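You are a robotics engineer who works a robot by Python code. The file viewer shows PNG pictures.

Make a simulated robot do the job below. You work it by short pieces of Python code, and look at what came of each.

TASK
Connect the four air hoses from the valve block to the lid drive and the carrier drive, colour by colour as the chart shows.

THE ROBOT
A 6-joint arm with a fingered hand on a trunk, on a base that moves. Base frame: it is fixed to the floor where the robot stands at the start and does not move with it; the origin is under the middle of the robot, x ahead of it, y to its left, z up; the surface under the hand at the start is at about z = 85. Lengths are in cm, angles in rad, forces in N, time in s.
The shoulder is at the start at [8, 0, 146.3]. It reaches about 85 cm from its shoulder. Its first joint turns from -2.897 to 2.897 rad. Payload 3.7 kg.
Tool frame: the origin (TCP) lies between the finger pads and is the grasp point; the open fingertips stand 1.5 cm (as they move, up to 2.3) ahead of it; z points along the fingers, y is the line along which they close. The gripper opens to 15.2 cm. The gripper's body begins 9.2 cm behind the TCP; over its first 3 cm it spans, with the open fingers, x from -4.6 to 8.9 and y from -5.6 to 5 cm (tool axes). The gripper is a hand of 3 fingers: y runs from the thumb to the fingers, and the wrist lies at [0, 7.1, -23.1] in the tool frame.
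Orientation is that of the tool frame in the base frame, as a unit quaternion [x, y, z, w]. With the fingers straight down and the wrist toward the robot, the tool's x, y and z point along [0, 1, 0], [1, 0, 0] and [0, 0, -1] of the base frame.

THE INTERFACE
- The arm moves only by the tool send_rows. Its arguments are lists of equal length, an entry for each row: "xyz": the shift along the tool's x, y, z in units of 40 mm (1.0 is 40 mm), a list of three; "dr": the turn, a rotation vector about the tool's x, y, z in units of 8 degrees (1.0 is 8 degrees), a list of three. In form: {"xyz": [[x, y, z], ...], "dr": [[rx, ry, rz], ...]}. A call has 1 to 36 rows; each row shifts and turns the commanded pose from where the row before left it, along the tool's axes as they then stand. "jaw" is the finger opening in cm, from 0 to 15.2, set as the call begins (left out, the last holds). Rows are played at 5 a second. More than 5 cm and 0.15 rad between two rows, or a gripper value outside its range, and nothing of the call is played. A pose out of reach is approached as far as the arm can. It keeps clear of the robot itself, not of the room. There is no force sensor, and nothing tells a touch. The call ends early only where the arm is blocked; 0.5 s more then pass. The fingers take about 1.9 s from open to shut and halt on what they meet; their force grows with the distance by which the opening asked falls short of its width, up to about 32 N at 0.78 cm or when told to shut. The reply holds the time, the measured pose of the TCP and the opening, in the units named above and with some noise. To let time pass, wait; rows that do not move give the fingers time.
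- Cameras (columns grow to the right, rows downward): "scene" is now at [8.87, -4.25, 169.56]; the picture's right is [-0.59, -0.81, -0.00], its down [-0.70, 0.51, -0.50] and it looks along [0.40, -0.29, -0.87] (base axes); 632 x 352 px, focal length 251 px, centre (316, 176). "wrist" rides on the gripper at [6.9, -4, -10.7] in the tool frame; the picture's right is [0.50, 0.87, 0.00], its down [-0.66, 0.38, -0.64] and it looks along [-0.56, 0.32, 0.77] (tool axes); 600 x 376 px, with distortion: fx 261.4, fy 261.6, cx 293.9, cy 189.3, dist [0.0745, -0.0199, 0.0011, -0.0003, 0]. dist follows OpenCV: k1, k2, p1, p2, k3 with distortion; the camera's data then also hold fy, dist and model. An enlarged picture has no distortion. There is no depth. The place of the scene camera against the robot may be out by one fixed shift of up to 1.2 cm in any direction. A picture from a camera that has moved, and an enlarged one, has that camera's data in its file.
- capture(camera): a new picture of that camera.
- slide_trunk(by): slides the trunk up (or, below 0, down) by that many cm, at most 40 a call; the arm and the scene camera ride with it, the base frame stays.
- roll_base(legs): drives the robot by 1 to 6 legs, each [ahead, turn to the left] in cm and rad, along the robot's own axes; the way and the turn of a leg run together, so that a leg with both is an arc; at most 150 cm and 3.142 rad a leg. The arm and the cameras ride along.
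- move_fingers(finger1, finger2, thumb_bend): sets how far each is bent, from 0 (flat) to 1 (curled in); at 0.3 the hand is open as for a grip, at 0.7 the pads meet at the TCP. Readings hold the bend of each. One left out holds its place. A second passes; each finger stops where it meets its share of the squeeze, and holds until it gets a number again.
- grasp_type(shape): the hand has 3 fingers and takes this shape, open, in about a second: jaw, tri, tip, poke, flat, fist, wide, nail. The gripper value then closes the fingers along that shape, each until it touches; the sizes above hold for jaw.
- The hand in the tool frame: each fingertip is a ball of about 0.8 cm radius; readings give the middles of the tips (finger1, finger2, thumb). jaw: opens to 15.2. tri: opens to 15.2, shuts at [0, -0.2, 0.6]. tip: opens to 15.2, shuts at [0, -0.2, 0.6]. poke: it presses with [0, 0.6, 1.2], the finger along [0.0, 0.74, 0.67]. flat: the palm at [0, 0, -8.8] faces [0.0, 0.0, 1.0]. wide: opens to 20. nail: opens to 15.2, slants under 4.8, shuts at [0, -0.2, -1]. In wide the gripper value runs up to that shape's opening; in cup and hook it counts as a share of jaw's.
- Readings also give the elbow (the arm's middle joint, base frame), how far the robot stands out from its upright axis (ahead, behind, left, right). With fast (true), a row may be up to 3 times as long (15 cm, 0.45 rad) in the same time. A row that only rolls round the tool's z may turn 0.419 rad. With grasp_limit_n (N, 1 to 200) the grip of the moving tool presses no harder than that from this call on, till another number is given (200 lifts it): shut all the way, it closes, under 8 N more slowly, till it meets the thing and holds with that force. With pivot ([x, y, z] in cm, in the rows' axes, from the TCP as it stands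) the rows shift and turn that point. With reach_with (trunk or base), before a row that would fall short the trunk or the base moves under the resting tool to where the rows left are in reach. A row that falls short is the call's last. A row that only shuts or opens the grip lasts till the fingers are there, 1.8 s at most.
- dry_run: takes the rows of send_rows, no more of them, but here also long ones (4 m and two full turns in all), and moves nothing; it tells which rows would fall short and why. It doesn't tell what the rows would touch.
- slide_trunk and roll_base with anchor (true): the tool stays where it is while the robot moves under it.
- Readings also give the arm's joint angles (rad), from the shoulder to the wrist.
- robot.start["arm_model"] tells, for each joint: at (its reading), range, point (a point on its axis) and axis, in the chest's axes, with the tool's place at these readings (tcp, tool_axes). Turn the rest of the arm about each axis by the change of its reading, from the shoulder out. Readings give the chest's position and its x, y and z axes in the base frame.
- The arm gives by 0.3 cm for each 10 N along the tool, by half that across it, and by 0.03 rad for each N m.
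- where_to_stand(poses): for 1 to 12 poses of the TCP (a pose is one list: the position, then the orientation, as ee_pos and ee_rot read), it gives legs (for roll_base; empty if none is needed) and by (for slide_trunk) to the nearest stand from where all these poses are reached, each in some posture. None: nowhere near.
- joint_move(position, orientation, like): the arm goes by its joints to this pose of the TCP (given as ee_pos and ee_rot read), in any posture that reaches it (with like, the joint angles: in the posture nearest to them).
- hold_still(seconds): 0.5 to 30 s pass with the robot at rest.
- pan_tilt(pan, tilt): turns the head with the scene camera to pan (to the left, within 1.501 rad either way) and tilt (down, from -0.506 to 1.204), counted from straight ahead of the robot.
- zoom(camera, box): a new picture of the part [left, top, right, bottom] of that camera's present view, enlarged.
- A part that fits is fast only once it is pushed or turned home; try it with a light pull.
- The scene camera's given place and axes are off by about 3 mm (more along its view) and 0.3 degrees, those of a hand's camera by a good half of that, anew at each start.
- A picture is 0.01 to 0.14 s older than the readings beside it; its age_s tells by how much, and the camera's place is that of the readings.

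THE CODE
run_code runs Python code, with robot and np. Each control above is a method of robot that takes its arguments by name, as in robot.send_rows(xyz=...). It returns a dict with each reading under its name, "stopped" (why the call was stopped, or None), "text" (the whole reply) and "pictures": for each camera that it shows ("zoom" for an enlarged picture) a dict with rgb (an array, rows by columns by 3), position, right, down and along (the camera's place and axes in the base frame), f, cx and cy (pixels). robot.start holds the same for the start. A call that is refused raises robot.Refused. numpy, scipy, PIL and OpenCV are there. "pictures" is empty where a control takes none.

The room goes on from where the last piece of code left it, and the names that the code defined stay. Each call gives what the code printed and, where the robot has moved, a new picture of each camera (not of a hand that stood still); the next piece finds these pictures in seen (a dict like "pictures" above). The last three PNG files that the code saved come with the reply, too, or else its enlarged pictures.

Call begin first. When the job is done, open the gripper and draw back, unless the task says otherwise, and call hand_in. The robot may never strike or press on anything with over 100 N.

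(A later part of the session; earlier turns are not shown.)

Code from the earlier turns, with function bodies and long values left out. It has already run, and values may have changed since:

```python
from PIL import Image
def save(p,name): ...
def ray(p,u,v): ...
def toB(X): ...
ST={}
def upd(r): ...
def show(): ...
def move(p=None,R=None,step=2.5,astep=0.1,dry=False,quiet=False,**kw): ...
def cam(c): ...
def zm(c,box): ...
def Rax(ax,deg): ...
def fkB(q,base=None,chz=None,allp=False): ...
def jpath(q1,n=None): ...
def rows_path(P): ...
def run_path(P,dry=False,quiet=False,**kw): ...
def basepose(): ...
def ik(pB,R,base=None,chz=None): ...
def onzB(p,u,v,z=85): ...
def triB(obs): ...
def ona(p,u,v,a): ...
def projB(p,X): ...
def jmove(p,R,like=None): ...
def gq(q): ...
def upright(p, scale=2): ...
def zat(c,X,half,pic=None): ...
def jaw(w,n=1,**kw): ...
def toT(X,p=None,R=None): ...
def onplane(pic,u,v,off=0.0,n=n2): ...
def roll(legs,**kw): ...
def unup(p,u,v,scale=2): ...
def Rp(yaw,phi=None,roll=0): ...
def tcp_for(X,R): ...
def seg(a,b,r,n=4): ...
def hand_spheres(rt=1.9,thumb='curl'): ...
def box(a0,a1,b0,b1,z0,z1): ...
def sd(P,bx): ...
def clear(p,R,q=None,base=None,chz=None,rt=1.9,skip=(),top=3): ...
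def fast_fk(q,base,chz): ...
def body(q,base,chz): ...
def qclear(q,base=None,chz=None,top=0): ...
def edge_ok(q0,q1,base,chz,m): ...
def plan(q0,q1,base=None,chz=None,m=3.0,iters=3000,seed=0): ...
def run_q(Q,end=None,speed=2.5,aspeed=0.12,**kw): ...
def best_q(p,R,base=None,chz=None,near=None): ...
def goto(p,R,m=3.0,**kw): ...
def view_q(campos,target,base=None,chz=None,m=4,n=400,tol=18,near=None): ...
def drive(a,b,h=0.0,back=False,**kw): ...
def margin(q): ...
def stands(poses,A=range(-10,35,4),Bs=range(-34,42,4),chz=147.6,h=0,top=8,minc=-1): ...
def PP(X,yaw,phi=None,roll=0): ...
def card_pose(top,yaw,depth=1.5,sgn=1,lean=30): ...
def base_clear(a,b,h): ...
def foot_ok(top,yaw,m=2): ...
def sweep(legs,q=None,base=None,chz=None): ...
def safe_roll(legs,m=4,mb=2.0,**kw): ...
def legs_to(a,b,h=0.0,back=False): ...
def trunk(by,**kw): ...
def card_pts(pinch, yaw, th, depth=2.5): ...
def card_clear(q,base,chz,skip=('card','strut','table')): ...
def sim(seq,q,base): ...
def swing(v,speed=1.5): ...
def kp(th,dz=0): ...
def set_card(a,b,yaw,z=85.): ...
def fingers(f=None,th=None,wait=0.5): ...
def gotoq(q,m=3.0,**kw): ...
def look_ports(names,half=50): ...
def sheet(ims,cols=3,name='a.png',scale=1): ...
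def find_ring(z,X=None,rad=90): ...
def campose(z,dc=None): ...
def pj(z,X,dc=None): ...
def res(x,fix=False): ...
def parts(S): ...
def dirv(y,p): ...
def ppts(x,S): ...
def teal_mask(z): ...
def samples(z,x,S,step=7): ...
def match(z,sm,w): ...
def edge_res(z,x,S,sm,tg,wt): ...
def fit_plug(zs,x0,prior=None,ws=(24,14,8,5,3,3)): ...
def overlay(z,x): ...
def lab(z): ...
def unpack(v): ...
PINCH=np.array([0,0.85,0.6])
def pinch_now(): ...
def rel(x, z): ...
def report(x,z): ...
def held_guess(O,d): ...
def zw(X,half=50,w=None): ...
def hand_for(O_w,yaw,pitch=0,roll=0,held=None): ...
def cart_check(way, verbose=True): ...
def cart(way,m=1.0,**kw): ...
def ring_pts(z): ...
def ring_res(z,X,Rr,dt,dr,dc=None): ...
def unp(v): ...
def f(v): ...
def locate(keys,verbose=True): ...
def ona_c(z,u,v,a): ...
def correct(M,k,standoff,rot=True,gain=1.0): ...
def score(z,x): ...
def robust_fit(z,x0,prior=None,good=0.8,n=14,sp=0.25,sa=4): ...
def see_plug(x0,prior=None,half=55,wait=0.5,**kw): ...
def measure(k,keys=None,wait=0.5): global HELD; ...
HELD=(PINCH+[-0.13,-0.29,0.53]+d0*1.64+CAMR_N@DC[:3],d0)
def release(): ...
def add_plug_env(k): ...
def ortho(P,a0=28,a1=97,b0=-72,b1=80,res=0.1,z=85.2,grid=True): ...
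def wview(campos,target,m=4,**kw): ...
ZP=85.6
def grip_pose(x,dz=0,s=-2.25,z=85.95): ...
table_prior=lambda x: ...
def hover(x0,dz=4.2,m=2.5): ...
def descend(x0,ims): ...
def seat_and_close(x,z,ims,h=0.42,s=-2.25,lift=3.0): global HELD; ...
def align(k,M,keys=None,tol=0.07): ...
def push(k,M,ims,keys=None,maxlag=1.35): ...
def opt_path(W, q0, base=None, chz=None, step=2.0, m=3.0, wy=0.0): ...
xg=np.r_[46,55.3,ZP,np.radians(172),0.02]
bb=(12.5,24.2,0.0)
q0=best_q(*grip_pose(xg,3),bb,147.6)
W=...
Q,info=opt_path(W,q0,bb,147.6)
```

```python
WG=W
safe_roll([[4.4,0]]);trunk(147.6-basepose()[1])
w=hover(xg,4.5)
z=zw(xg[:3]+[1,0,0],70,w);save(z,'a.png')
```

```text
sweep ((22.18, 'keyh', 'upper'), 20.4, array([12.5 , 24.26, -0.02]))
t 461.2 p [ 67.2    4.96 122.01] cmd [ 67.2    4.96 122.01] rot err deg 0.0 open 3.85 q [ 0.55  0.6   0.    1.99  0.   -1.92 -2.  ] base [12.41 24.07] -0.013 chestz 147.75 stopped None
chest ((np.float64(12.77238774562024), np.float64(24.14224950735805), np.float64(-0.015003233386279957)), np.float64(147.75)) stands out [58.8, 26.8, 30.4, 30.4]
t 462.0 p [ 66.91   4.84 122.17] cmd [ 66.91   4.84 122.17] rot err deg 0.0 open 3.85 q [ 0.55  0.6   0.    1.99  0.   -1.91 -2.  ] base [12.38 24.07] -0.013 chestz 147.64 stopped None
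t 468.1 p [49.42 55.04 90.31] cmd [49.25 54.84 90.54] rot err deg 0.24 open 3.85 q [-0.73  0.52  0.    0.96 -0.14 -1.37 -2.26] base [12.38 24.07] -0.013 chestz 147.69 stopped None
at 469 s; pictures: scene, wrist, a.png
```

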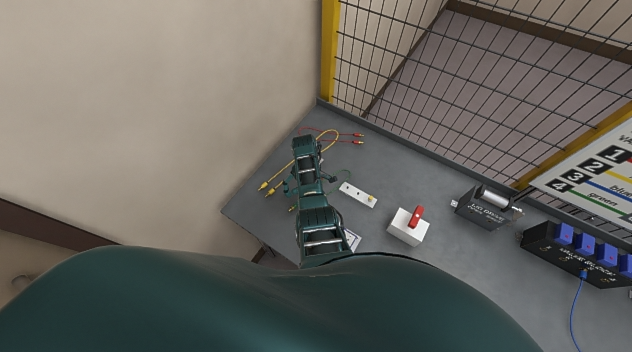

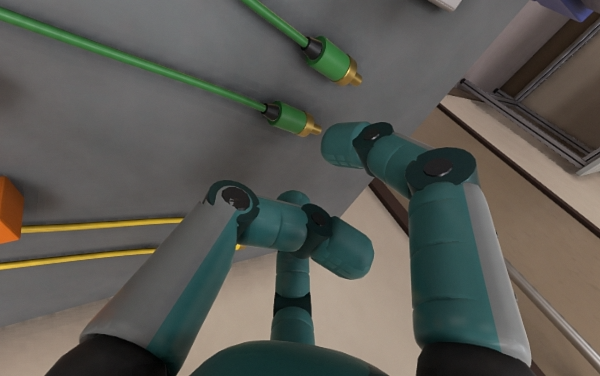

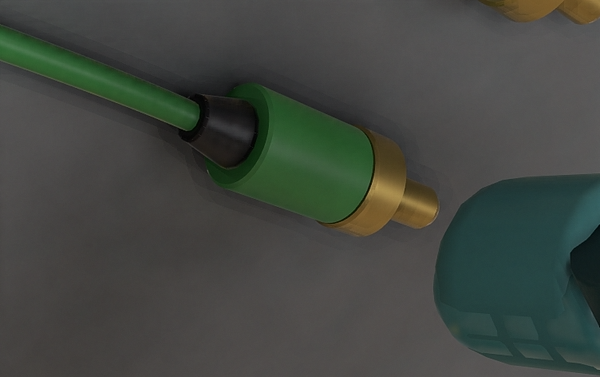

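```python
def onzc(z,u,v,zz=ZP):
    if z.get('dist') is not None:
        X=onzB(z,u,v,zz);return X
    o,Rc=campose(z);d=Rc@np.array([(u-z['cx'])/z['f'],(v-z['cy'])/z['f'],1]);return o+d*(zz-o[2])/d[2]
def guess(z,tip,rear):
    T=onzc(z,*tip);B=onzc(z,*rear);d=(T-B)/np.linalg.norm(T-B);print('len',np.linalg.norm(T-B))
    return np.r_[(T+B)/2+d*1.1,np.arctan2(d[1],d[0]),0.02]
xg=guess(z,(428,210),(192,118));print(xg[:3],np.degrees(xg[3]))
ims=[];x,z=descend(xg,ims);x,z=seat_and_close(x,z,ims);sheet(ims,2)
```

```text
len 5.11262790974486
[45.83 54.95 85.6 ] 165.4503676452271
fit med 0.46 score 0.96 plug [45.84 54.96 85.57] yaw,pitch [166.    1.3] | grip at s=-2.25 axis off (tool) [ 0.51 -2.24  4.21] lean 28.6 side -5.6
path ok: margin 0.50 (2.98, 'table', 'f1') end q [-0.72  0.48  0.    0.95 -0.15 -1.33 -2.17] 3 rows
t 469.9 p [49.01 54.25 88.38] cmd [49.03 54.16 88.54] rot err deg 0.15 open 3.84 q [-0.72  0.49  0.    0.93 -0.14 -1.32 -2.16] base [12.38 24.07] -0.013 chestz 147.7 stopped None
fit med 0.51 score 0.91 plug [45.75 55.02 85.56] yaw,pitch [166.04   1.59] | grip at s=-2.26 axis off (tool) [-0.26 -0.5   0.92] lean 28.4 side 0.2
fit med 0.47 score 0.94 plug [45.73 55.02 85.63] yaw,pitch [165.96   1.48] | grip at s=-2.17 axis off (tool) [ 0.08 -0.2   0.36] lean 28.6 side 0.1
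bend [0.66, 0.66, 0.99] [[1.53, 0.84, 0.42], [-1.58, 0.9, 0.39], [-0.01, 2.88, -3.93]]
bend [0.66, 0.68, 1.0] [[1.26, 0.81, 0.76], [-1.15, 0.76, 0.57], [-0.01, 2.88, -3.93]]
fit med 0.49 score 0.90 plug [46.1  55.17 85.55] yaw,pitch [164.34   1.69] | grip at s=-1.93 axis off (tool) [-0.06 -0.31  0.58] lean 28.4 side -1.5
fit med 0.49 score 0.87 plug [46.31 55.29 88.3 ] yaw,pitch [163.68   1.49] | grip at s=-1.94 axis off (tool) [-0.07 -0.34  0.61] lean 28.6 side -2.1
[[1.26, 0.81, 0.76], [-1.11, 0.67, 0.67], [-0.01, 2.88, -3.93]]
at 479 s; pictures: scene, wrist, a.png
```

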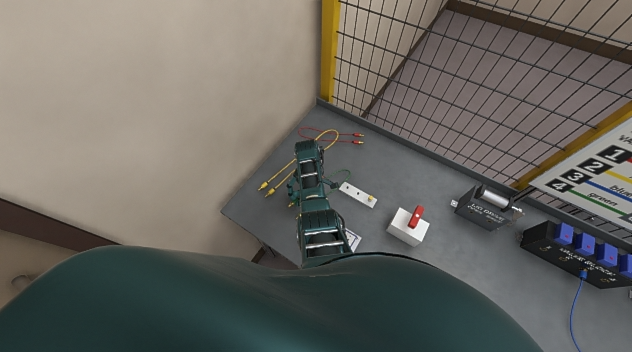

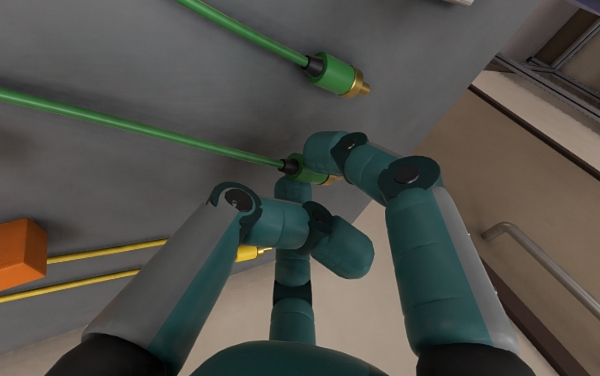

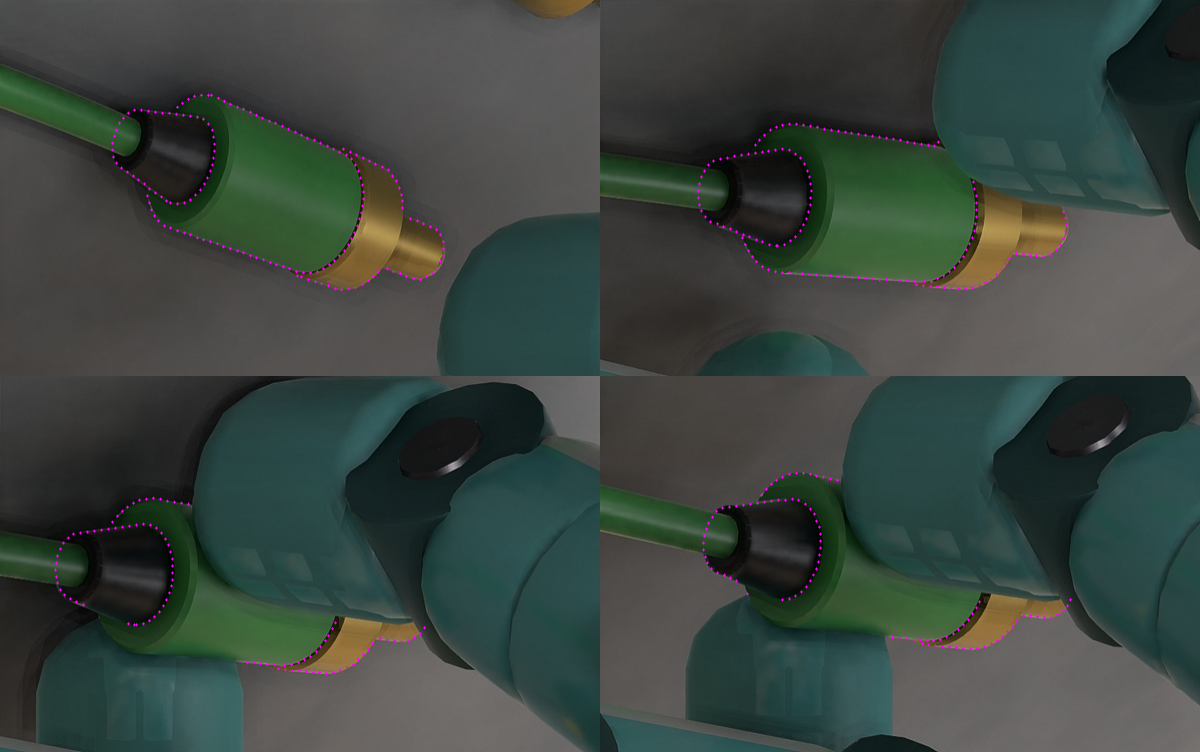

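```python
P0=ST['cp']+ST['cR']@PINCH
W=[(*P0,0,166),(52,53.3,94,0,158),(59,52,101,8,142),(66,50.5,108,22,122),(68,50.5,114,35,112),(62,51,124,58,105),(55,51.5,134,78,105),(49,52,143,88,110),(49,52,150,88,110),(56,50,168,88,105)]
Q,info=opt_path(W,ST['q']);print(len(Q),info[:,3].max(),info[5:,7].min())
def run_fine(Q,**kw):
    run_q(Q,speed=2.1,aspeed=0.13,**kw)
def scene_zoom(X=(64,55,88),half=100): return zat('scene',X,half)
i1=int(np.argmax(info[:,2]>107));i2=int(np.argmax(info[:,2]>123));ims=[]
run_fine(Q[:i1+1]);ims.append(scene_zoom()['rgb'])
run_fine(Q[i1:i2+1]);ims.append(scene_zoom()['rgb'])
sheet(ims,2,scale=1.3)
```

```text
48 0.1698519952832399 8.683418542907386
t 481.8 p [ 65.16  50.04 105.94] cmd [ 64.88  50.07 106.13] rot err deg 0.34 open 3.8 q [-0.36  0.81  0.    0.94  0.02 -1.73 -1.91] base [12.38 24.07] -0.013 chestz 147.62 stopped None
t 484.9 p [ 64.01  50.46 120.9 ] cmd [ 63.79  50.33 120.96] rot err deg 0.24 open 3.8 q [-0.12  0.85  0.    0.89  0.87 -1.91 -1.78] base [12.38 24.07] -0.013 chestz 147.58 stopped None
at 485 s; pictures: scene, wrist, a.png
```

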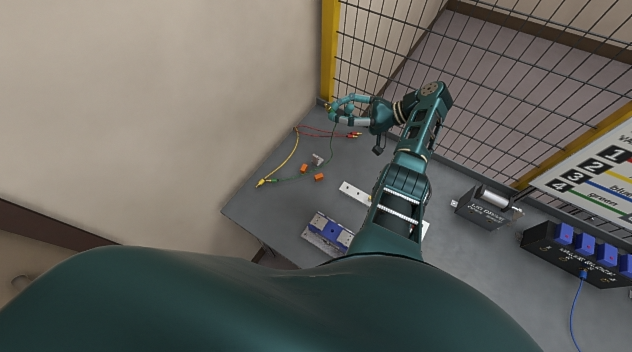

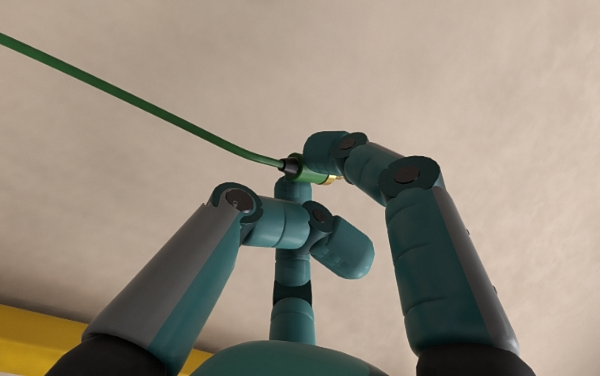

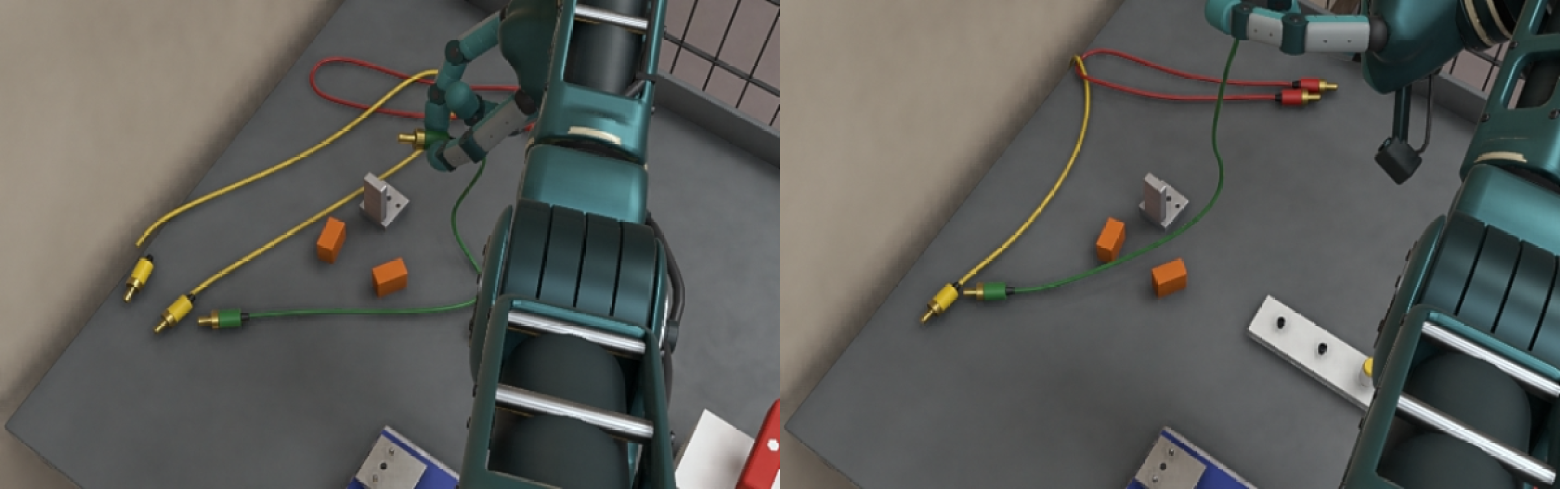

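```python
upd(robot.hold_still(seconds=2))
z1_=scene_zoom((64,62,85),80);Image.fromarray(z1_['rgb']).resize((1264,704),Image.LANCZOS).save('a.png')
z2_=scene_zoom((79,72,85),28);Image.fromarray(z2_['rgb']).resize((1264,704),Image.LANCZOS).save('b.png')
Image.fromarray(ortho([z1_],a0=38,a1=95,b0=34,b1=80,res=0.055,z=85.3)).save('c.png')
```

```text
at 492 s; pictures: scene, wrist, a.png, b.png, c.png
```

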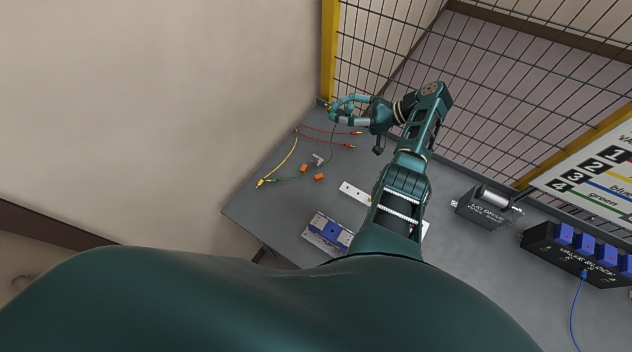

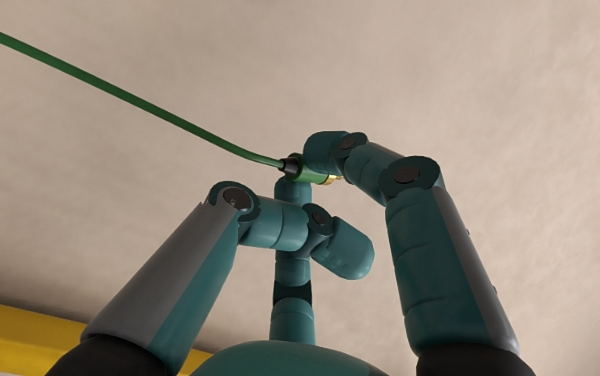

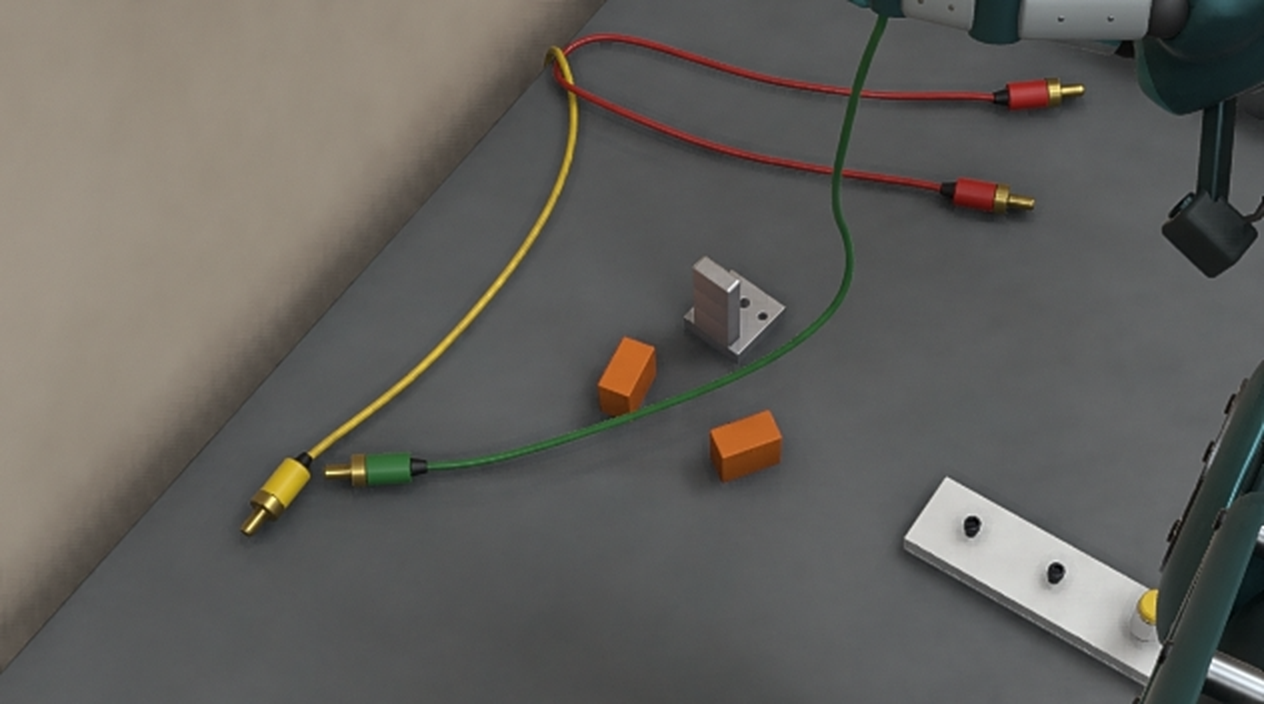

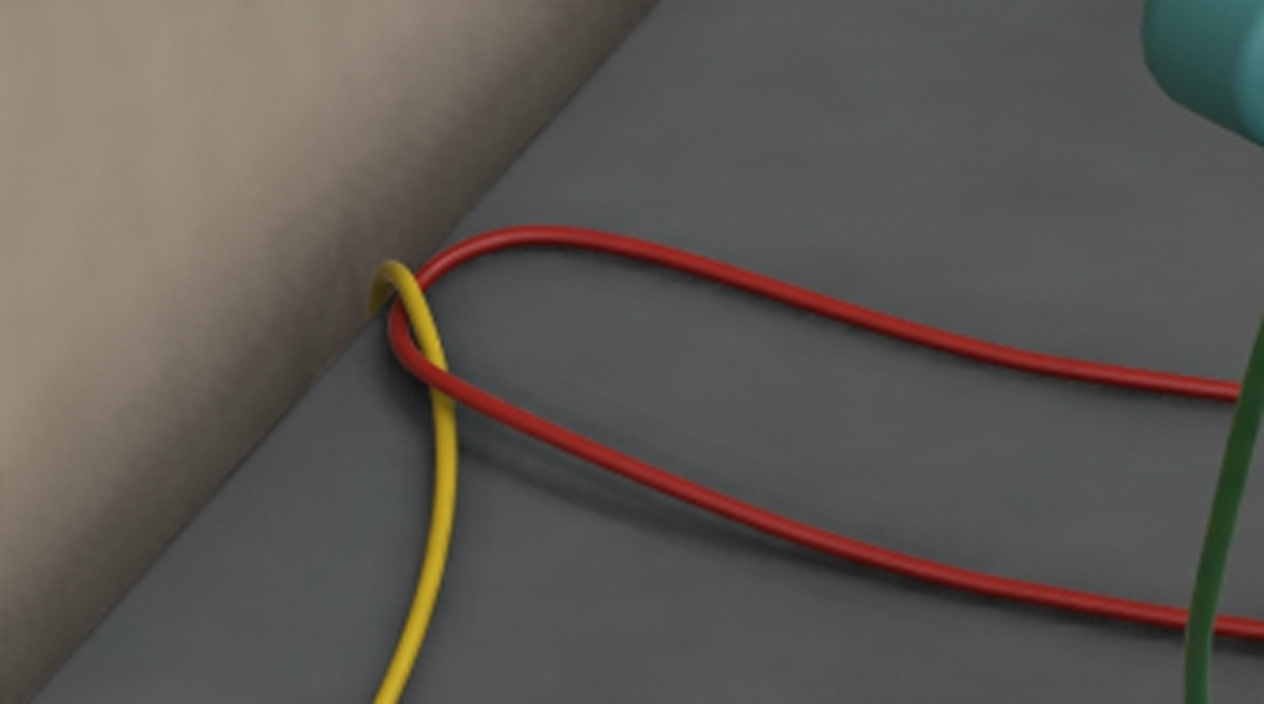

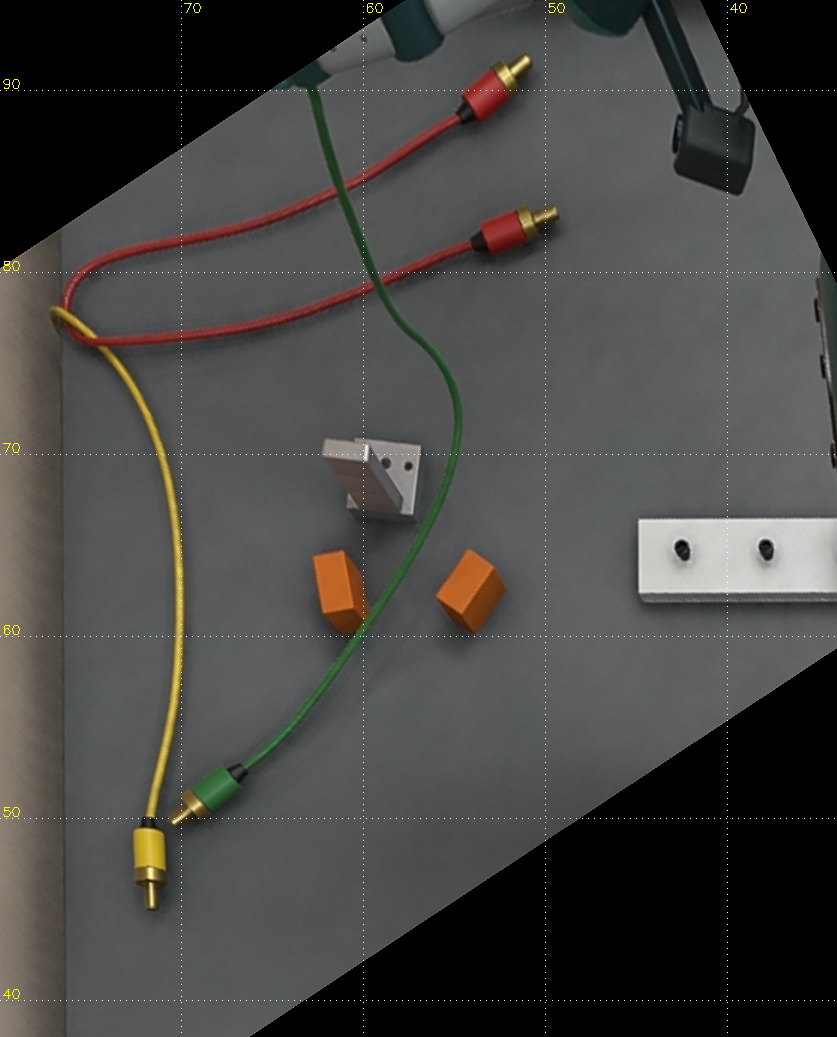

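```python
Y0=onzB(z1_,246/2,533/2,85.6);print('yellow tip',Y0)
P0=ST['cp']+ST['cR']@PINCH;print(P0)
W=[(*P0,60,112),(58,58,129,75,108),(54,62.5,138,86,110),(52.5,64.5,146,88,112),(52,64.5,154,88,112),(52,62,168,88,112)]
Q,info=opt_path(W,ST['q'],step=1.5);print(info[::4].round(1))
i1=int(np.argmax(info[:,2]>138));i2=int(np.argmax(info[:,2]>150));ims=[]
run_fine(Q[:i1+1]);ims.append(scene_zoom((62,62,88),80)['rgb'])
run_fine(Q[i1:i2+1]);ims.append(scene_zoom((62,62,88),80)['rgb'])
sheet(ims,2,scale=1.3)
```

```text
yellow tip [44.94 71.41 85.6 ]
[ 63.43  50.84 121.79]
[[  62.8   51.8  122.7    0.1   65.3 -241.3   -4.2   15.5   -0.1    0.8    0.9    0.9   -1.9   -1.7]
 [  60.    55.4  126.4    0.1   74.2 -241.4   -3.4   17.9   -0.2    0.8    1.     1.1   -1.9   -1.6]
 [  57.4   58.7  130.4    0.    78.3 -243.    -2.9   17.8   -0.3    0.7    1.3    1.2   -1.9   -1.3]
 [  55.2   61.2  135.3    0.    83.2 -244.8   -2.7   15.4   -0.3    0.6    1.4    1.3   -1.8   -1.1]
 [  53.5   63.1  140.5    0.    87.7 -245.7   -2.5   13.4   -0.4    0.7    1.6    1.4   -1.7   -1. ]
 [  52.5   64.5  146.2    0.    90.  -245.6   -2.4   12.1   -0.4    0.7    1.6    1.4   -1.7   -0.8]
 [  52.1   64.5  152.     0.    91.  -245.9   -2.6   12.1   -0.4    0.8    1.7    1.4   -1.7   -0.7]
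 [  52.    63.8  157.9    0.    91.1 -246.5   -2.5   12.8   -0.4    0.9    1.7    1.5   -1.7   -0.5]
 [  52.    62.8  163.6    0.    90.9 -247.1   -2.1   13.8   -0.4    1.1    1.7    1.5   -1.8   -0.4]]
t 498.9 p [ 54.53  62.34 136.71] cmd [ 54.25  62.22 136.74] rot err deg 0.29 open 3.8 q [-0.37  0.65  0.    1.5   1.37 -1.77 -1.07] base [12.38 24.07] -0.013 chestz 147.58 stopped None
t 501.3 p [ 52.86  64.45 148.09] cmd [ 52.4   64.41 148.06] rot err deg 0.16 open 3.81 q [-0.43  0.78  0.    1.65  1.43 -1.71 -0.77] base [12.38 24.07] -0.013 chestz 147.58 stopped None
at 501 s; pictures: scene, wrist, a.png
```

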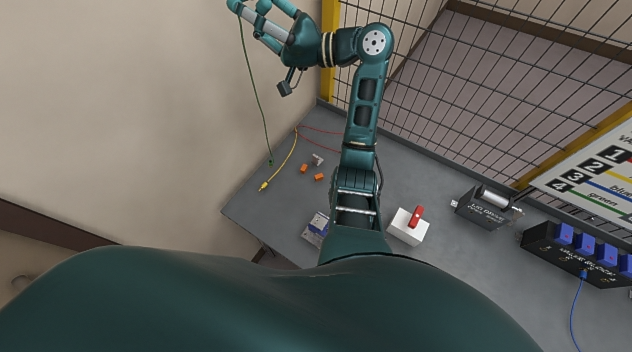

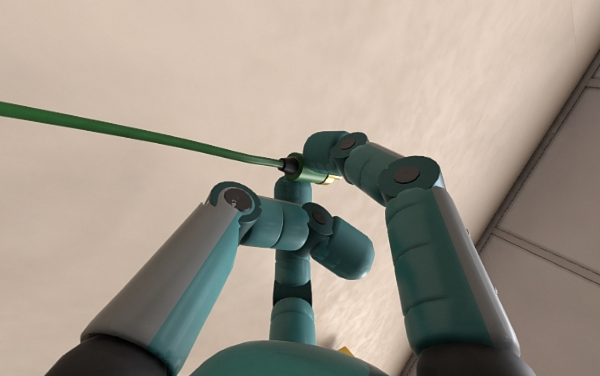

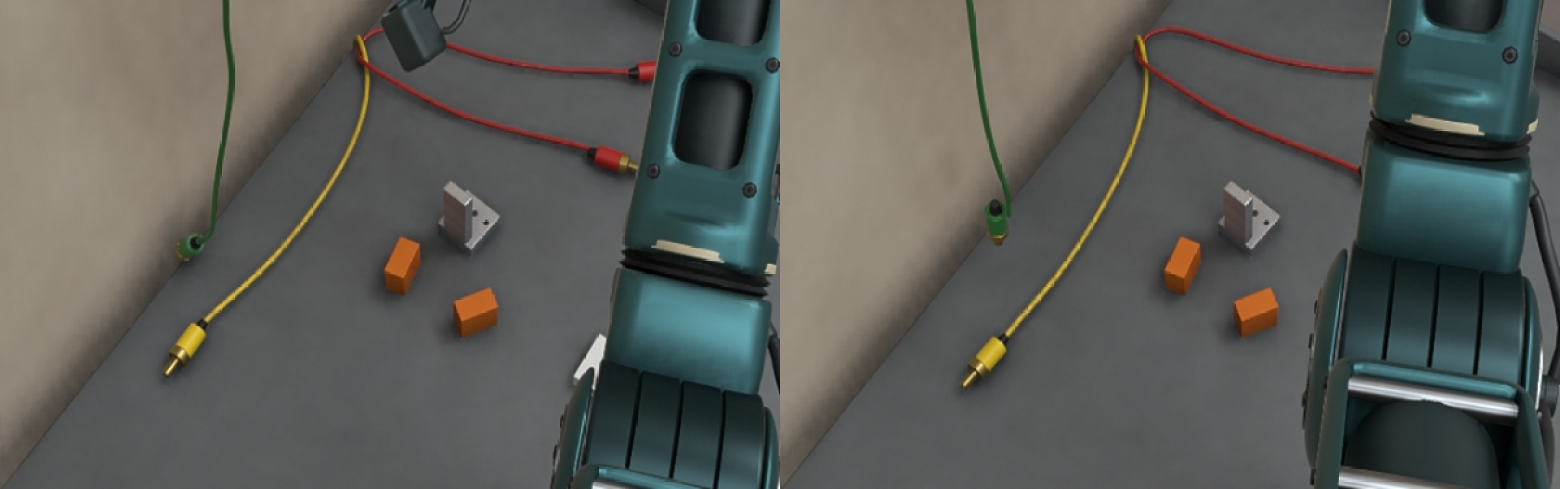

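```python
i3=int(np.argmax(info[:,2]>162));run_fine(Q[i2:i3+1])
upd(robot.hold_still(seconds=1.5))
Pn=ST['cp']+ST['cR']@PINCH;print(Pn)
W=[(*Pn,90,112),(58,50,163,90,100),(61,30,163,90,78),(58,8,163,90,52),(54,-4,163,90,38)]
Q,info=opt_path(W,ST['q'],step=1.5);print(info[::6].round(1))
r=robot.pan_tilt(pan=0.0,tilt=0.8)
run_q(Q,speed=1.6,aspeed=0.13)
upd(robot.hold_still(seconds=3))
```

```text
t 507.3 p [ 52.42  63.09 159.68] cmd [ 52.08  63.23 159.72] rot err deg 0.38 open 3.81 q [-0.41  1.01  0.    1.7   1.49 -1.75 -0.48] base [12.38 24.07] -0.013 chestz 147.58 stopped None
[ 51.99  63.31 160.75]
[[  52.6   62.   161.     0.    91.1 -247.8   -2.1   14.6   -0.4    1.     1.7    1.5   -1.7   -0.5]
 [  56.2   53.9  162.3    0.    91.2 -255.9   -1.3   22.8   -0.2    1.     1.8    1.6   -1.8   -0.3]
 [  58.7   45.5  163.     0.    90.8 -264.3   -1.2   27.2    0.     1.     1.9    1.7   -1.8   -0.3]
 [  60.    36.7  163.     0.    90.6   85.6   -0.7   27.     0.3    1.     1.9    1.7   -1.8   -0.2]
 [  60.7   27.9  163.     0.    90.5   75.3   -0.4   28.4    0.5    1.     1.9    1.8   -1.8   -0.2]
 [  59.5   19.   163.     0.    90.6   64.8   -0.1   31.2    0.7    1.     1.9    1.8   -1.8   -0.2]
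 [  58.3   10.2  163.     0.    90.7   53.8    0.7   33.1    0.9    1.     1.9    1.8   -1.8   -0.2]
 [  55.9    1.6  163.     0.    90.8   43.4    1.    34.2    1.1    1.     1.8    1.8   -1.9   -0.3]]
t 523.7 p [ 53.95  -4.13 161.78] cmd [ 53.89  -4.04 161.97] rot err deg 0.08 open 3.82 q [ 1.22  1.06  0.    1.7   1.78 -1.87 -0.36] base [12.38 24.07] -0.013 chestz 147.64 stopped None
at 527 s; pictures: scene, wrist
```

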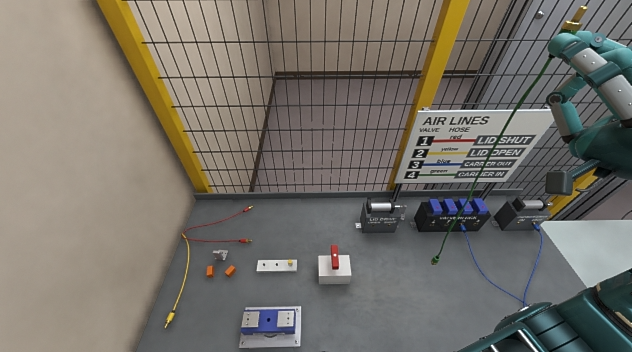

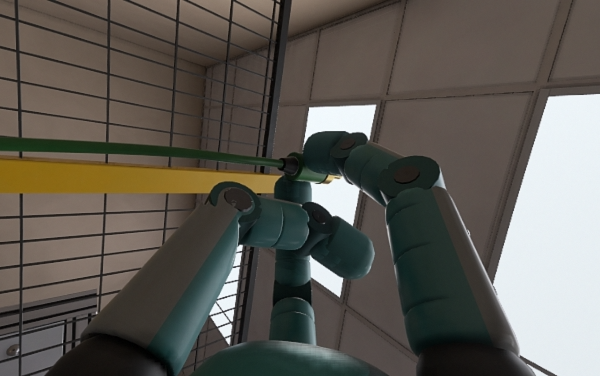

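```python
S=cam('scene');o,d=ray(S,435,262);o=toB(o);d=toB(d);t=((np.array([54,-4])-o[:2])@d[:2])/(d[:2]@d[:2]);print('hanging plug',o+d*t)
za_=scene_zoom((66,64,85),70);upd(robot.hold_still(seconds=10));zb_=scene_zoom((66,64,85),70)
Image.fromarray(np.hstack([ortho([z],a0=38,a1=95,b0=44,b1=80,res=0.065,z=85.3) for z in (z1_,za_,zb_)])).save('a.png')
```

```text
hanging plug [ 51.92  -5.92 113.25]
at 541 s; pictures: scene, wrist, a.png
```

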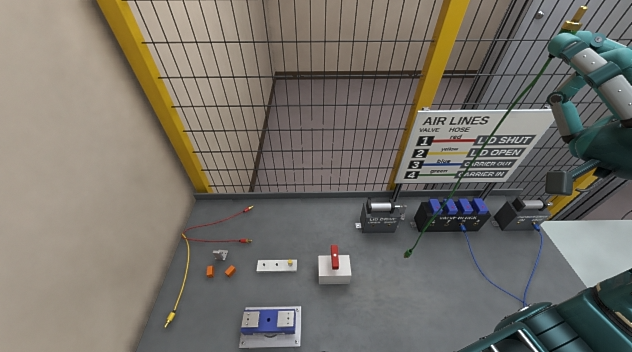

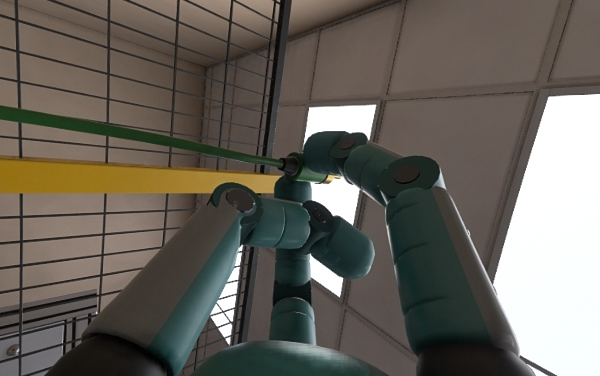

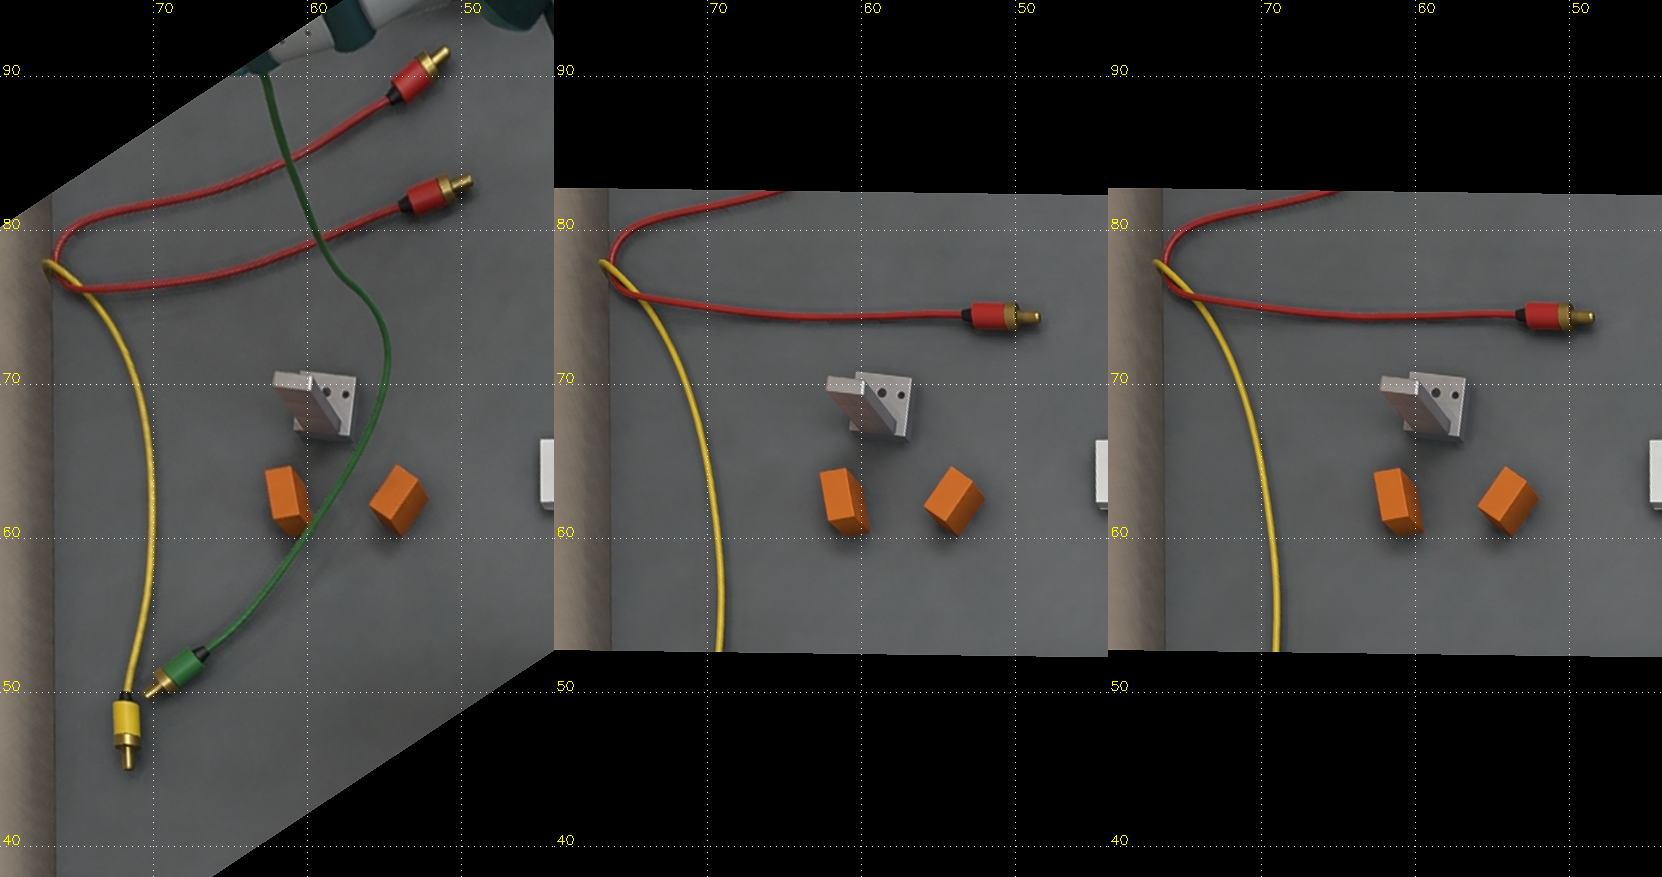

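```python
Pn=ST['cp']+ST['cR']@PINCH
W=[(*Pn,90,38),(58,-12,160,95,5),(60,-14,150,95,-35),(59,-14,140,90,-60),(58,-15,134,82,-65),(58,-21,120,60,-65),(58,-26,106,35,-62),(57,-26,96,12,-60)]
Q,info=opt_path(W,ST['q'],step=1.5);print(info[::4].round(1),info[-1].round(2))
```

```text
[[ 54.6  -5.2 162.5   0.   90.6  33.8   1.8  34.8   1.2   1.1   1.7   1.7  -1.9  -0.4]
 [ 57.1 -10.3 160.6   0.   90.4  18.3   1.   35.5   1.2   1.    1.7   1.5  -1.8  -0.4]
 [ 58.8 -12.8 156.2   0.   91.1   1.6  -0.6  34.3   1.2   0.8   1.9   1.2  -1.6  -0.4]
 [ 59.9 -13.9 150.4   0.   91.  -16.7  -1.   29.9   1.1   0.6   2.1   0.8  -1.5  -0.3]
 [ 59.4 -14.  144.5   0.   88.8 -32.   -1.4  26.7   0.9   0.4   2.3   0.4  -1.4  -0.2]
 [ 58.7 -14.3 138.6   0.   84.5 -44.4  -1.6  23.6   0.8   0.3   2.3   0.   -1.3  -0. ]
 [ 58.  -15.5 132.8   0.   78.2 -53.7  -0.9  22.5   0.7   0.2   2.2  -0.2  -1.3   0.1]
 [ 58.  -17.9 127.3   0.   70.9 -59.9  -0.4  22.4   0.7   0.2   2.1  -0.3  -1.3   0.3]
 [ 58.  -20.2 121.8   0.   63.3 -63.6  -0.4  22.7   0.7   0.3   1.9  -0.3  -1.3   0.3]
 [ 58.  -22.3 116.2   0.   55.2 -65.1  -0.5  20.4   0.7   0.3   1.8  -0.3  -1.4   0.4]
 [ 58.  -24.3 110.6   0.   46.  -65.   -0.8  18.8   0.8   0.4   1.6  -0.2  -1.4   0.3]
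 [ 57.9 -26.  104.9   0.   36.  -63.8  -0.8  17.1   0.8   0.5   1.3  -0.1  -1.4   0.3]
 [ 57.3 -26.   99.    0.   24.2 -62.   -0.7  12.5   0.9   0.6   1.   -0.1  -1.4   0.2]] [ 56.96 -25.95  96.04   0.08  19.1  -60.95  -0.33  10.17   0.89   0.65   0.83  -0.03  -1.36   0.17]
at 541 s; pictures: none, as the robot has not moved
```

```python
i1=int(np.argmax(info[:,2]<146.5));run_q(Q[:i1+1],speed=1.6,aspeed=0.13)
print(base_clear(12.4,24,-1.48))
r=roll([[0,-1.48-basepose()[0][2]]],anchor=True)
r=robot.pan_tilt(pan=1.0,tilt=0.9)
print(ST['cp']+ST['cR']@PINCH)
```

```text
t 548.4 p [ 59.67 -13.86 146.24] cmd [ 59.6  -13.99 146.41] rot err deg 0.18 open 3.83 q [ 0.99  0.49  0.    2.22  0.56 -1.42 -0.25] base [12.38 24.07] -0.013 chestz 147.64 stopped None
7.673416412167114
t 561.0 p [ 59.31 -14.37 146.27] cmd [ 59.31 -14.37 146.27] rot err deg 0.0 open 3.8 q [-0.81  0.48  0.    2.26  0.23 -1.39 -0.11] base [12.44 24.17] -1.494 chestz 147.7 stopped None
chest ((np.float64(12.300754299019669), np.float64(24.23203754691605), np.float64(-1.4913471617901848)), np.float64(147.7)) stands out [45.2, 26.8, 46.0, 30.4]
[ 59.44 -14.41 147.3 ]
at 563 s; pictures: scene, wrist
```

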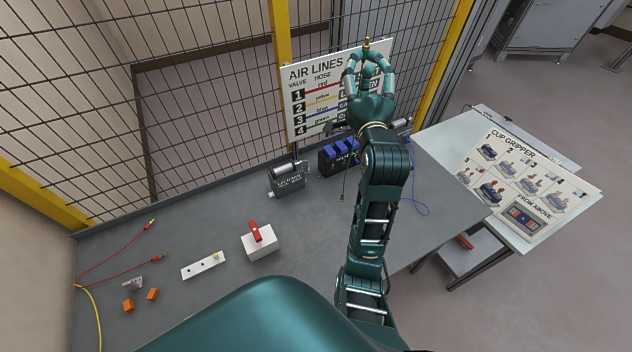

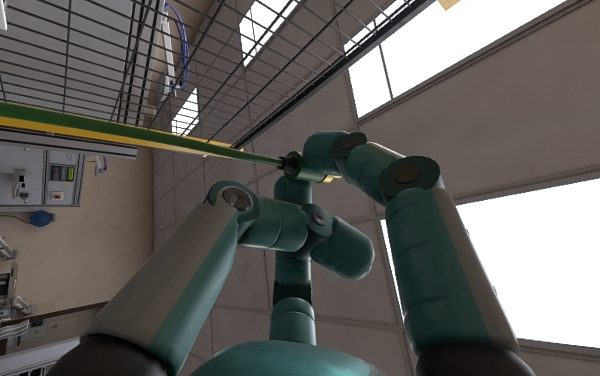

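```python
def pose_now():
    R=ST['cR'];return (*(ST['cp']+R@PINCH),np.degrees(np.arctan2(R[2,1],-R[2,2]))-28,np.degrees(np.arctan2(R[1,0],R[0,0]))-90)
def via(*W,step=1.5,speed=1.8,m=3.0,dry=False):
    p=list(pose_now());W=[list(w) for w in W]
    while p[4]-W[0][4]>180: p[4]-=360
    while p[4]-W[0][4]<-180: p[4]+=360
    Q,info=opt_path([p]+W,ST['q'],step=step,m=m)
    print('via: err %.1f clear %.1f roll %.0f end'%(info[:,3].max(),info[:,7].min(),np.abs(info[:,6]).max()),info[-1].round(1))
    if dry: print(info[::4].round(1));return Q,info
    assert info[:,3].max()<2.0 and info[:,7].min()>0.5
    run_q(Q,speed=speed,aspeed=0.13,quiet=True)
via((58,-14,139,88,-45),(57,-17,130,75,-55))
safe_roll([[13,0]]);p=pose_now()
via((p[0],p[1]+2,116,52,-55))
safe_roll([[13,0]]);p=pose_now()
via((p[0]+1,p[1]+3,103,30,-45));print(pose_now())
```

```text
via: err 0.0 clear 25.5 roll 1 end [ 57.  -17.  130.    0.   73.4 -46.4  -0.5  25.5  -1.    0.2   2.2  -0.3  -1.3   0.2]
sweep ((25.23, 'table', 'upper'), 6.6, array([13.35, 11.28, -1.49]))
t 567.9 p [ 57.73 -29.6  129.08] cmd [ 57.73 -29.6  129.08] rot err deg 0.0 open 3.8 q [-0.97  0.22  0.    2.16 -0.27 -1.33  0.2 ] base [13.26 11.72] -1.492 chestz 147.67 stopped None
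chest ((np.float64(13.350663668803916), np.float64(11.544071188384068), np.float64(-1.490925232060207)), np.float64(147.67)) stands out [46.7, 26.8, 44.0, 30.4]
via: err 0.0 clear 23.8 roll 0 end [ 58.  -27.9 116.    0.   53.8 -51.    0.1  23.8  -1.1   0.2   2.   -0.3  -1.5   0.4]
sweep ((22.55, 'valves', 'cam'), 5.6, array([14.37, -1.46, -1.49]))
t 573.1 p [ 58.61 -40.51 115.32] cmd [ 58.61 -40.51 115.32] rot err deg 0.0 open 3.8 q [-1.06  0.16  0.    1.97 -0.3  -1.47  0.39] base [14.46 -1.48] -1.498 chestz 147.72 stopped None
chest ((np.float64(14.38290945444795), np.float64(-1.5607740467959381), np.float64(-1.490925232060207)), np.float64(147.72)) stands out [44.5, 26.8, 44.3, 30.4]
via: err 0.0 clear 15.4 roll 1 end [ 60.1 -38.1 103.    0.   33.7 -46.3  -0.8  15.4  -1.1   0.2   1.7  -0.1  -1.5   0.3]
(np.float64(60.05728882792952), np.float64(-38.05604464433226), np.float64(103.00128164324425), np.float64(33.66653144881356), np.float64(-46.3471050034795))
at 576 s; pictures: scene, wrist
```

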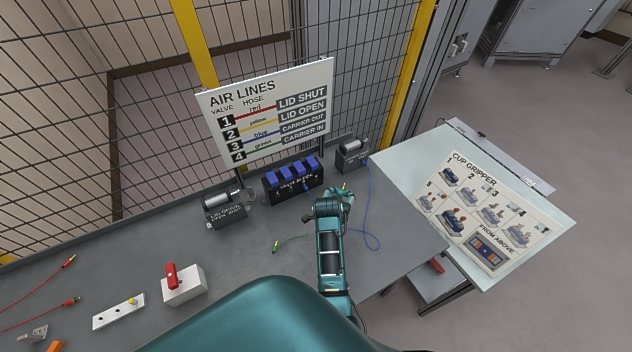

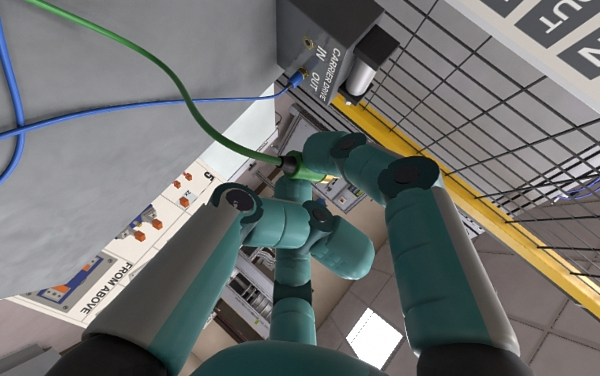

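```python
safe_roll([[10,0]])
via((65,-50,95,18,-28))
for bb in ((16,-21,-1.49),(16.8,-31,-1.49),(16.8,-31,-0.7)): print(best_q(ST['cp'],ST['cR'],bb,147.7),base_clear(*bb))
```

```text
sweep ((15.27, 'valves', 'f1'), 4.8, array([ 15.2 , -11.61,  -1.49]))
t 578.1 p [ 60.09 -47.42 102.42] cmd [ 60.09 -47.42 102.42] rot err deg 0.0 open 3.81 q [-1.05  0.2   0.    1.68 -0.14 -1.53  0.34] base [ 15.34 -11.37] -1.49 chestz 147.76 stopped None
chest ((np.float64(15.23423831059961), np.float64(-11.48508959894781), np.float64(-1.4923464719165238)), np.float64(147.76)) stands out [41.9, 26.8, 45.3, 30.4]
via: err 0.0 clear 9.0 roll 2 end [ 65.  -50.   95.    0.   20.7 -33.8  -1.9   9.   -1.    0.4   1.1  -0.   -1.4   0.1]
[-1.16  0.29  0.    1.39 -0.07 -1.54  0.25] 3.9947303706376616
[-1.41  0.2   0.    1.52 -0.1  -1.6   0.5 ] 3.1947303706376573
[-0.52  0.05  0.    1.71 -0.09 -1.63  0.4 ] 6.076134904279263
at 580 s; pictures: scene, wrist
```

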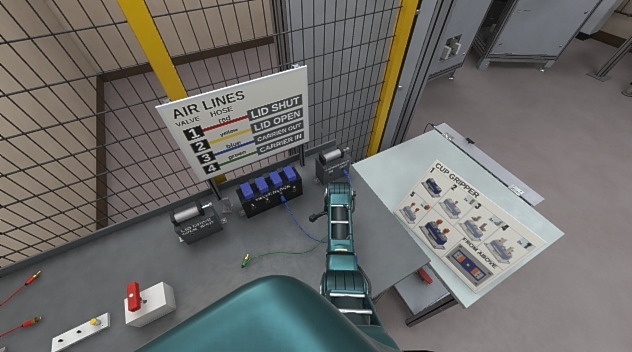

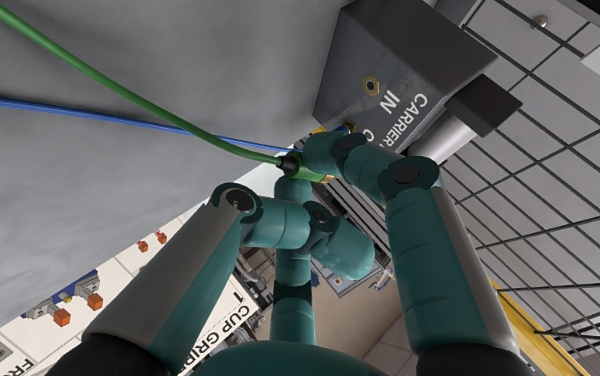

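```python
roll([[13,0],[0,0.8],[5,0]],anchor=True)
r=robot.pan_tilt(pan=0.8,tilt=1.1)
x,z=see_plug(held_guess(*HELD));HELD=rel(x,z)
cart([hand_for([69,-53.5,91.5],-8,3),hand_for([71.6,-54.3,90.3],0)])
M=measure('cin');sheet([overlay(M['z'],M['x'])],1)
```

```text
t 594.2 p [ 63.99 -49.24  94.75] cmd [ 63.99 -49.24  94.75] rot err deg 0.0 open 3.83 q [-0.37 -0.02  0.    1.79 -0.07 -1.63  0.26] base [ 20.36 -27.57] -0.688 chestz 147.71 stopped None
chest ((np.float64(20.04768275066261), np.float64(-27.494110575335675), np.float64(-0.6860692161650876)), np.float64(147.71)) stands out [49.9, 26.8, 30.4, 30.4]
fit med 0.48 score 0.90 plug [ 66.65 -51.05  94.79] yaw,pitch [-34.82  22.23] | grip at s=-1.86 axis off (tool) [-0.07 -0.41  0.83] lean 26.3 side -1.6
path ok: margin 0.10 (2.17, 'p_cout', 'f2') end q [-0.18  0.46  0.    1.12 -0.12 -1.78 -0.55] 11 rows
t 598.4 p [ 68.69 -54.36  91.32] cmd [ 68.71 -54.26  91.39] rot err deg 0.41 open 3.82 q [-0.17  0.46  0.    1.11 -0.12 -1.78 -0.56] base [ 20.36 -27.57] -0.688 chestz 147.53 stopped None
no rings

  fit 0.48/0.90 tip-port [-3.91 -0.07  0.04] gap 5.31 yaw,pitch [0.73 0.79] | s -1.84 off [-0.07 -0.4   0.85] lean 25.2 side -0.9 lag [ 0.19 -0.1   0.02]
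at 600 s; pictures: scene, wrist, a.png
```

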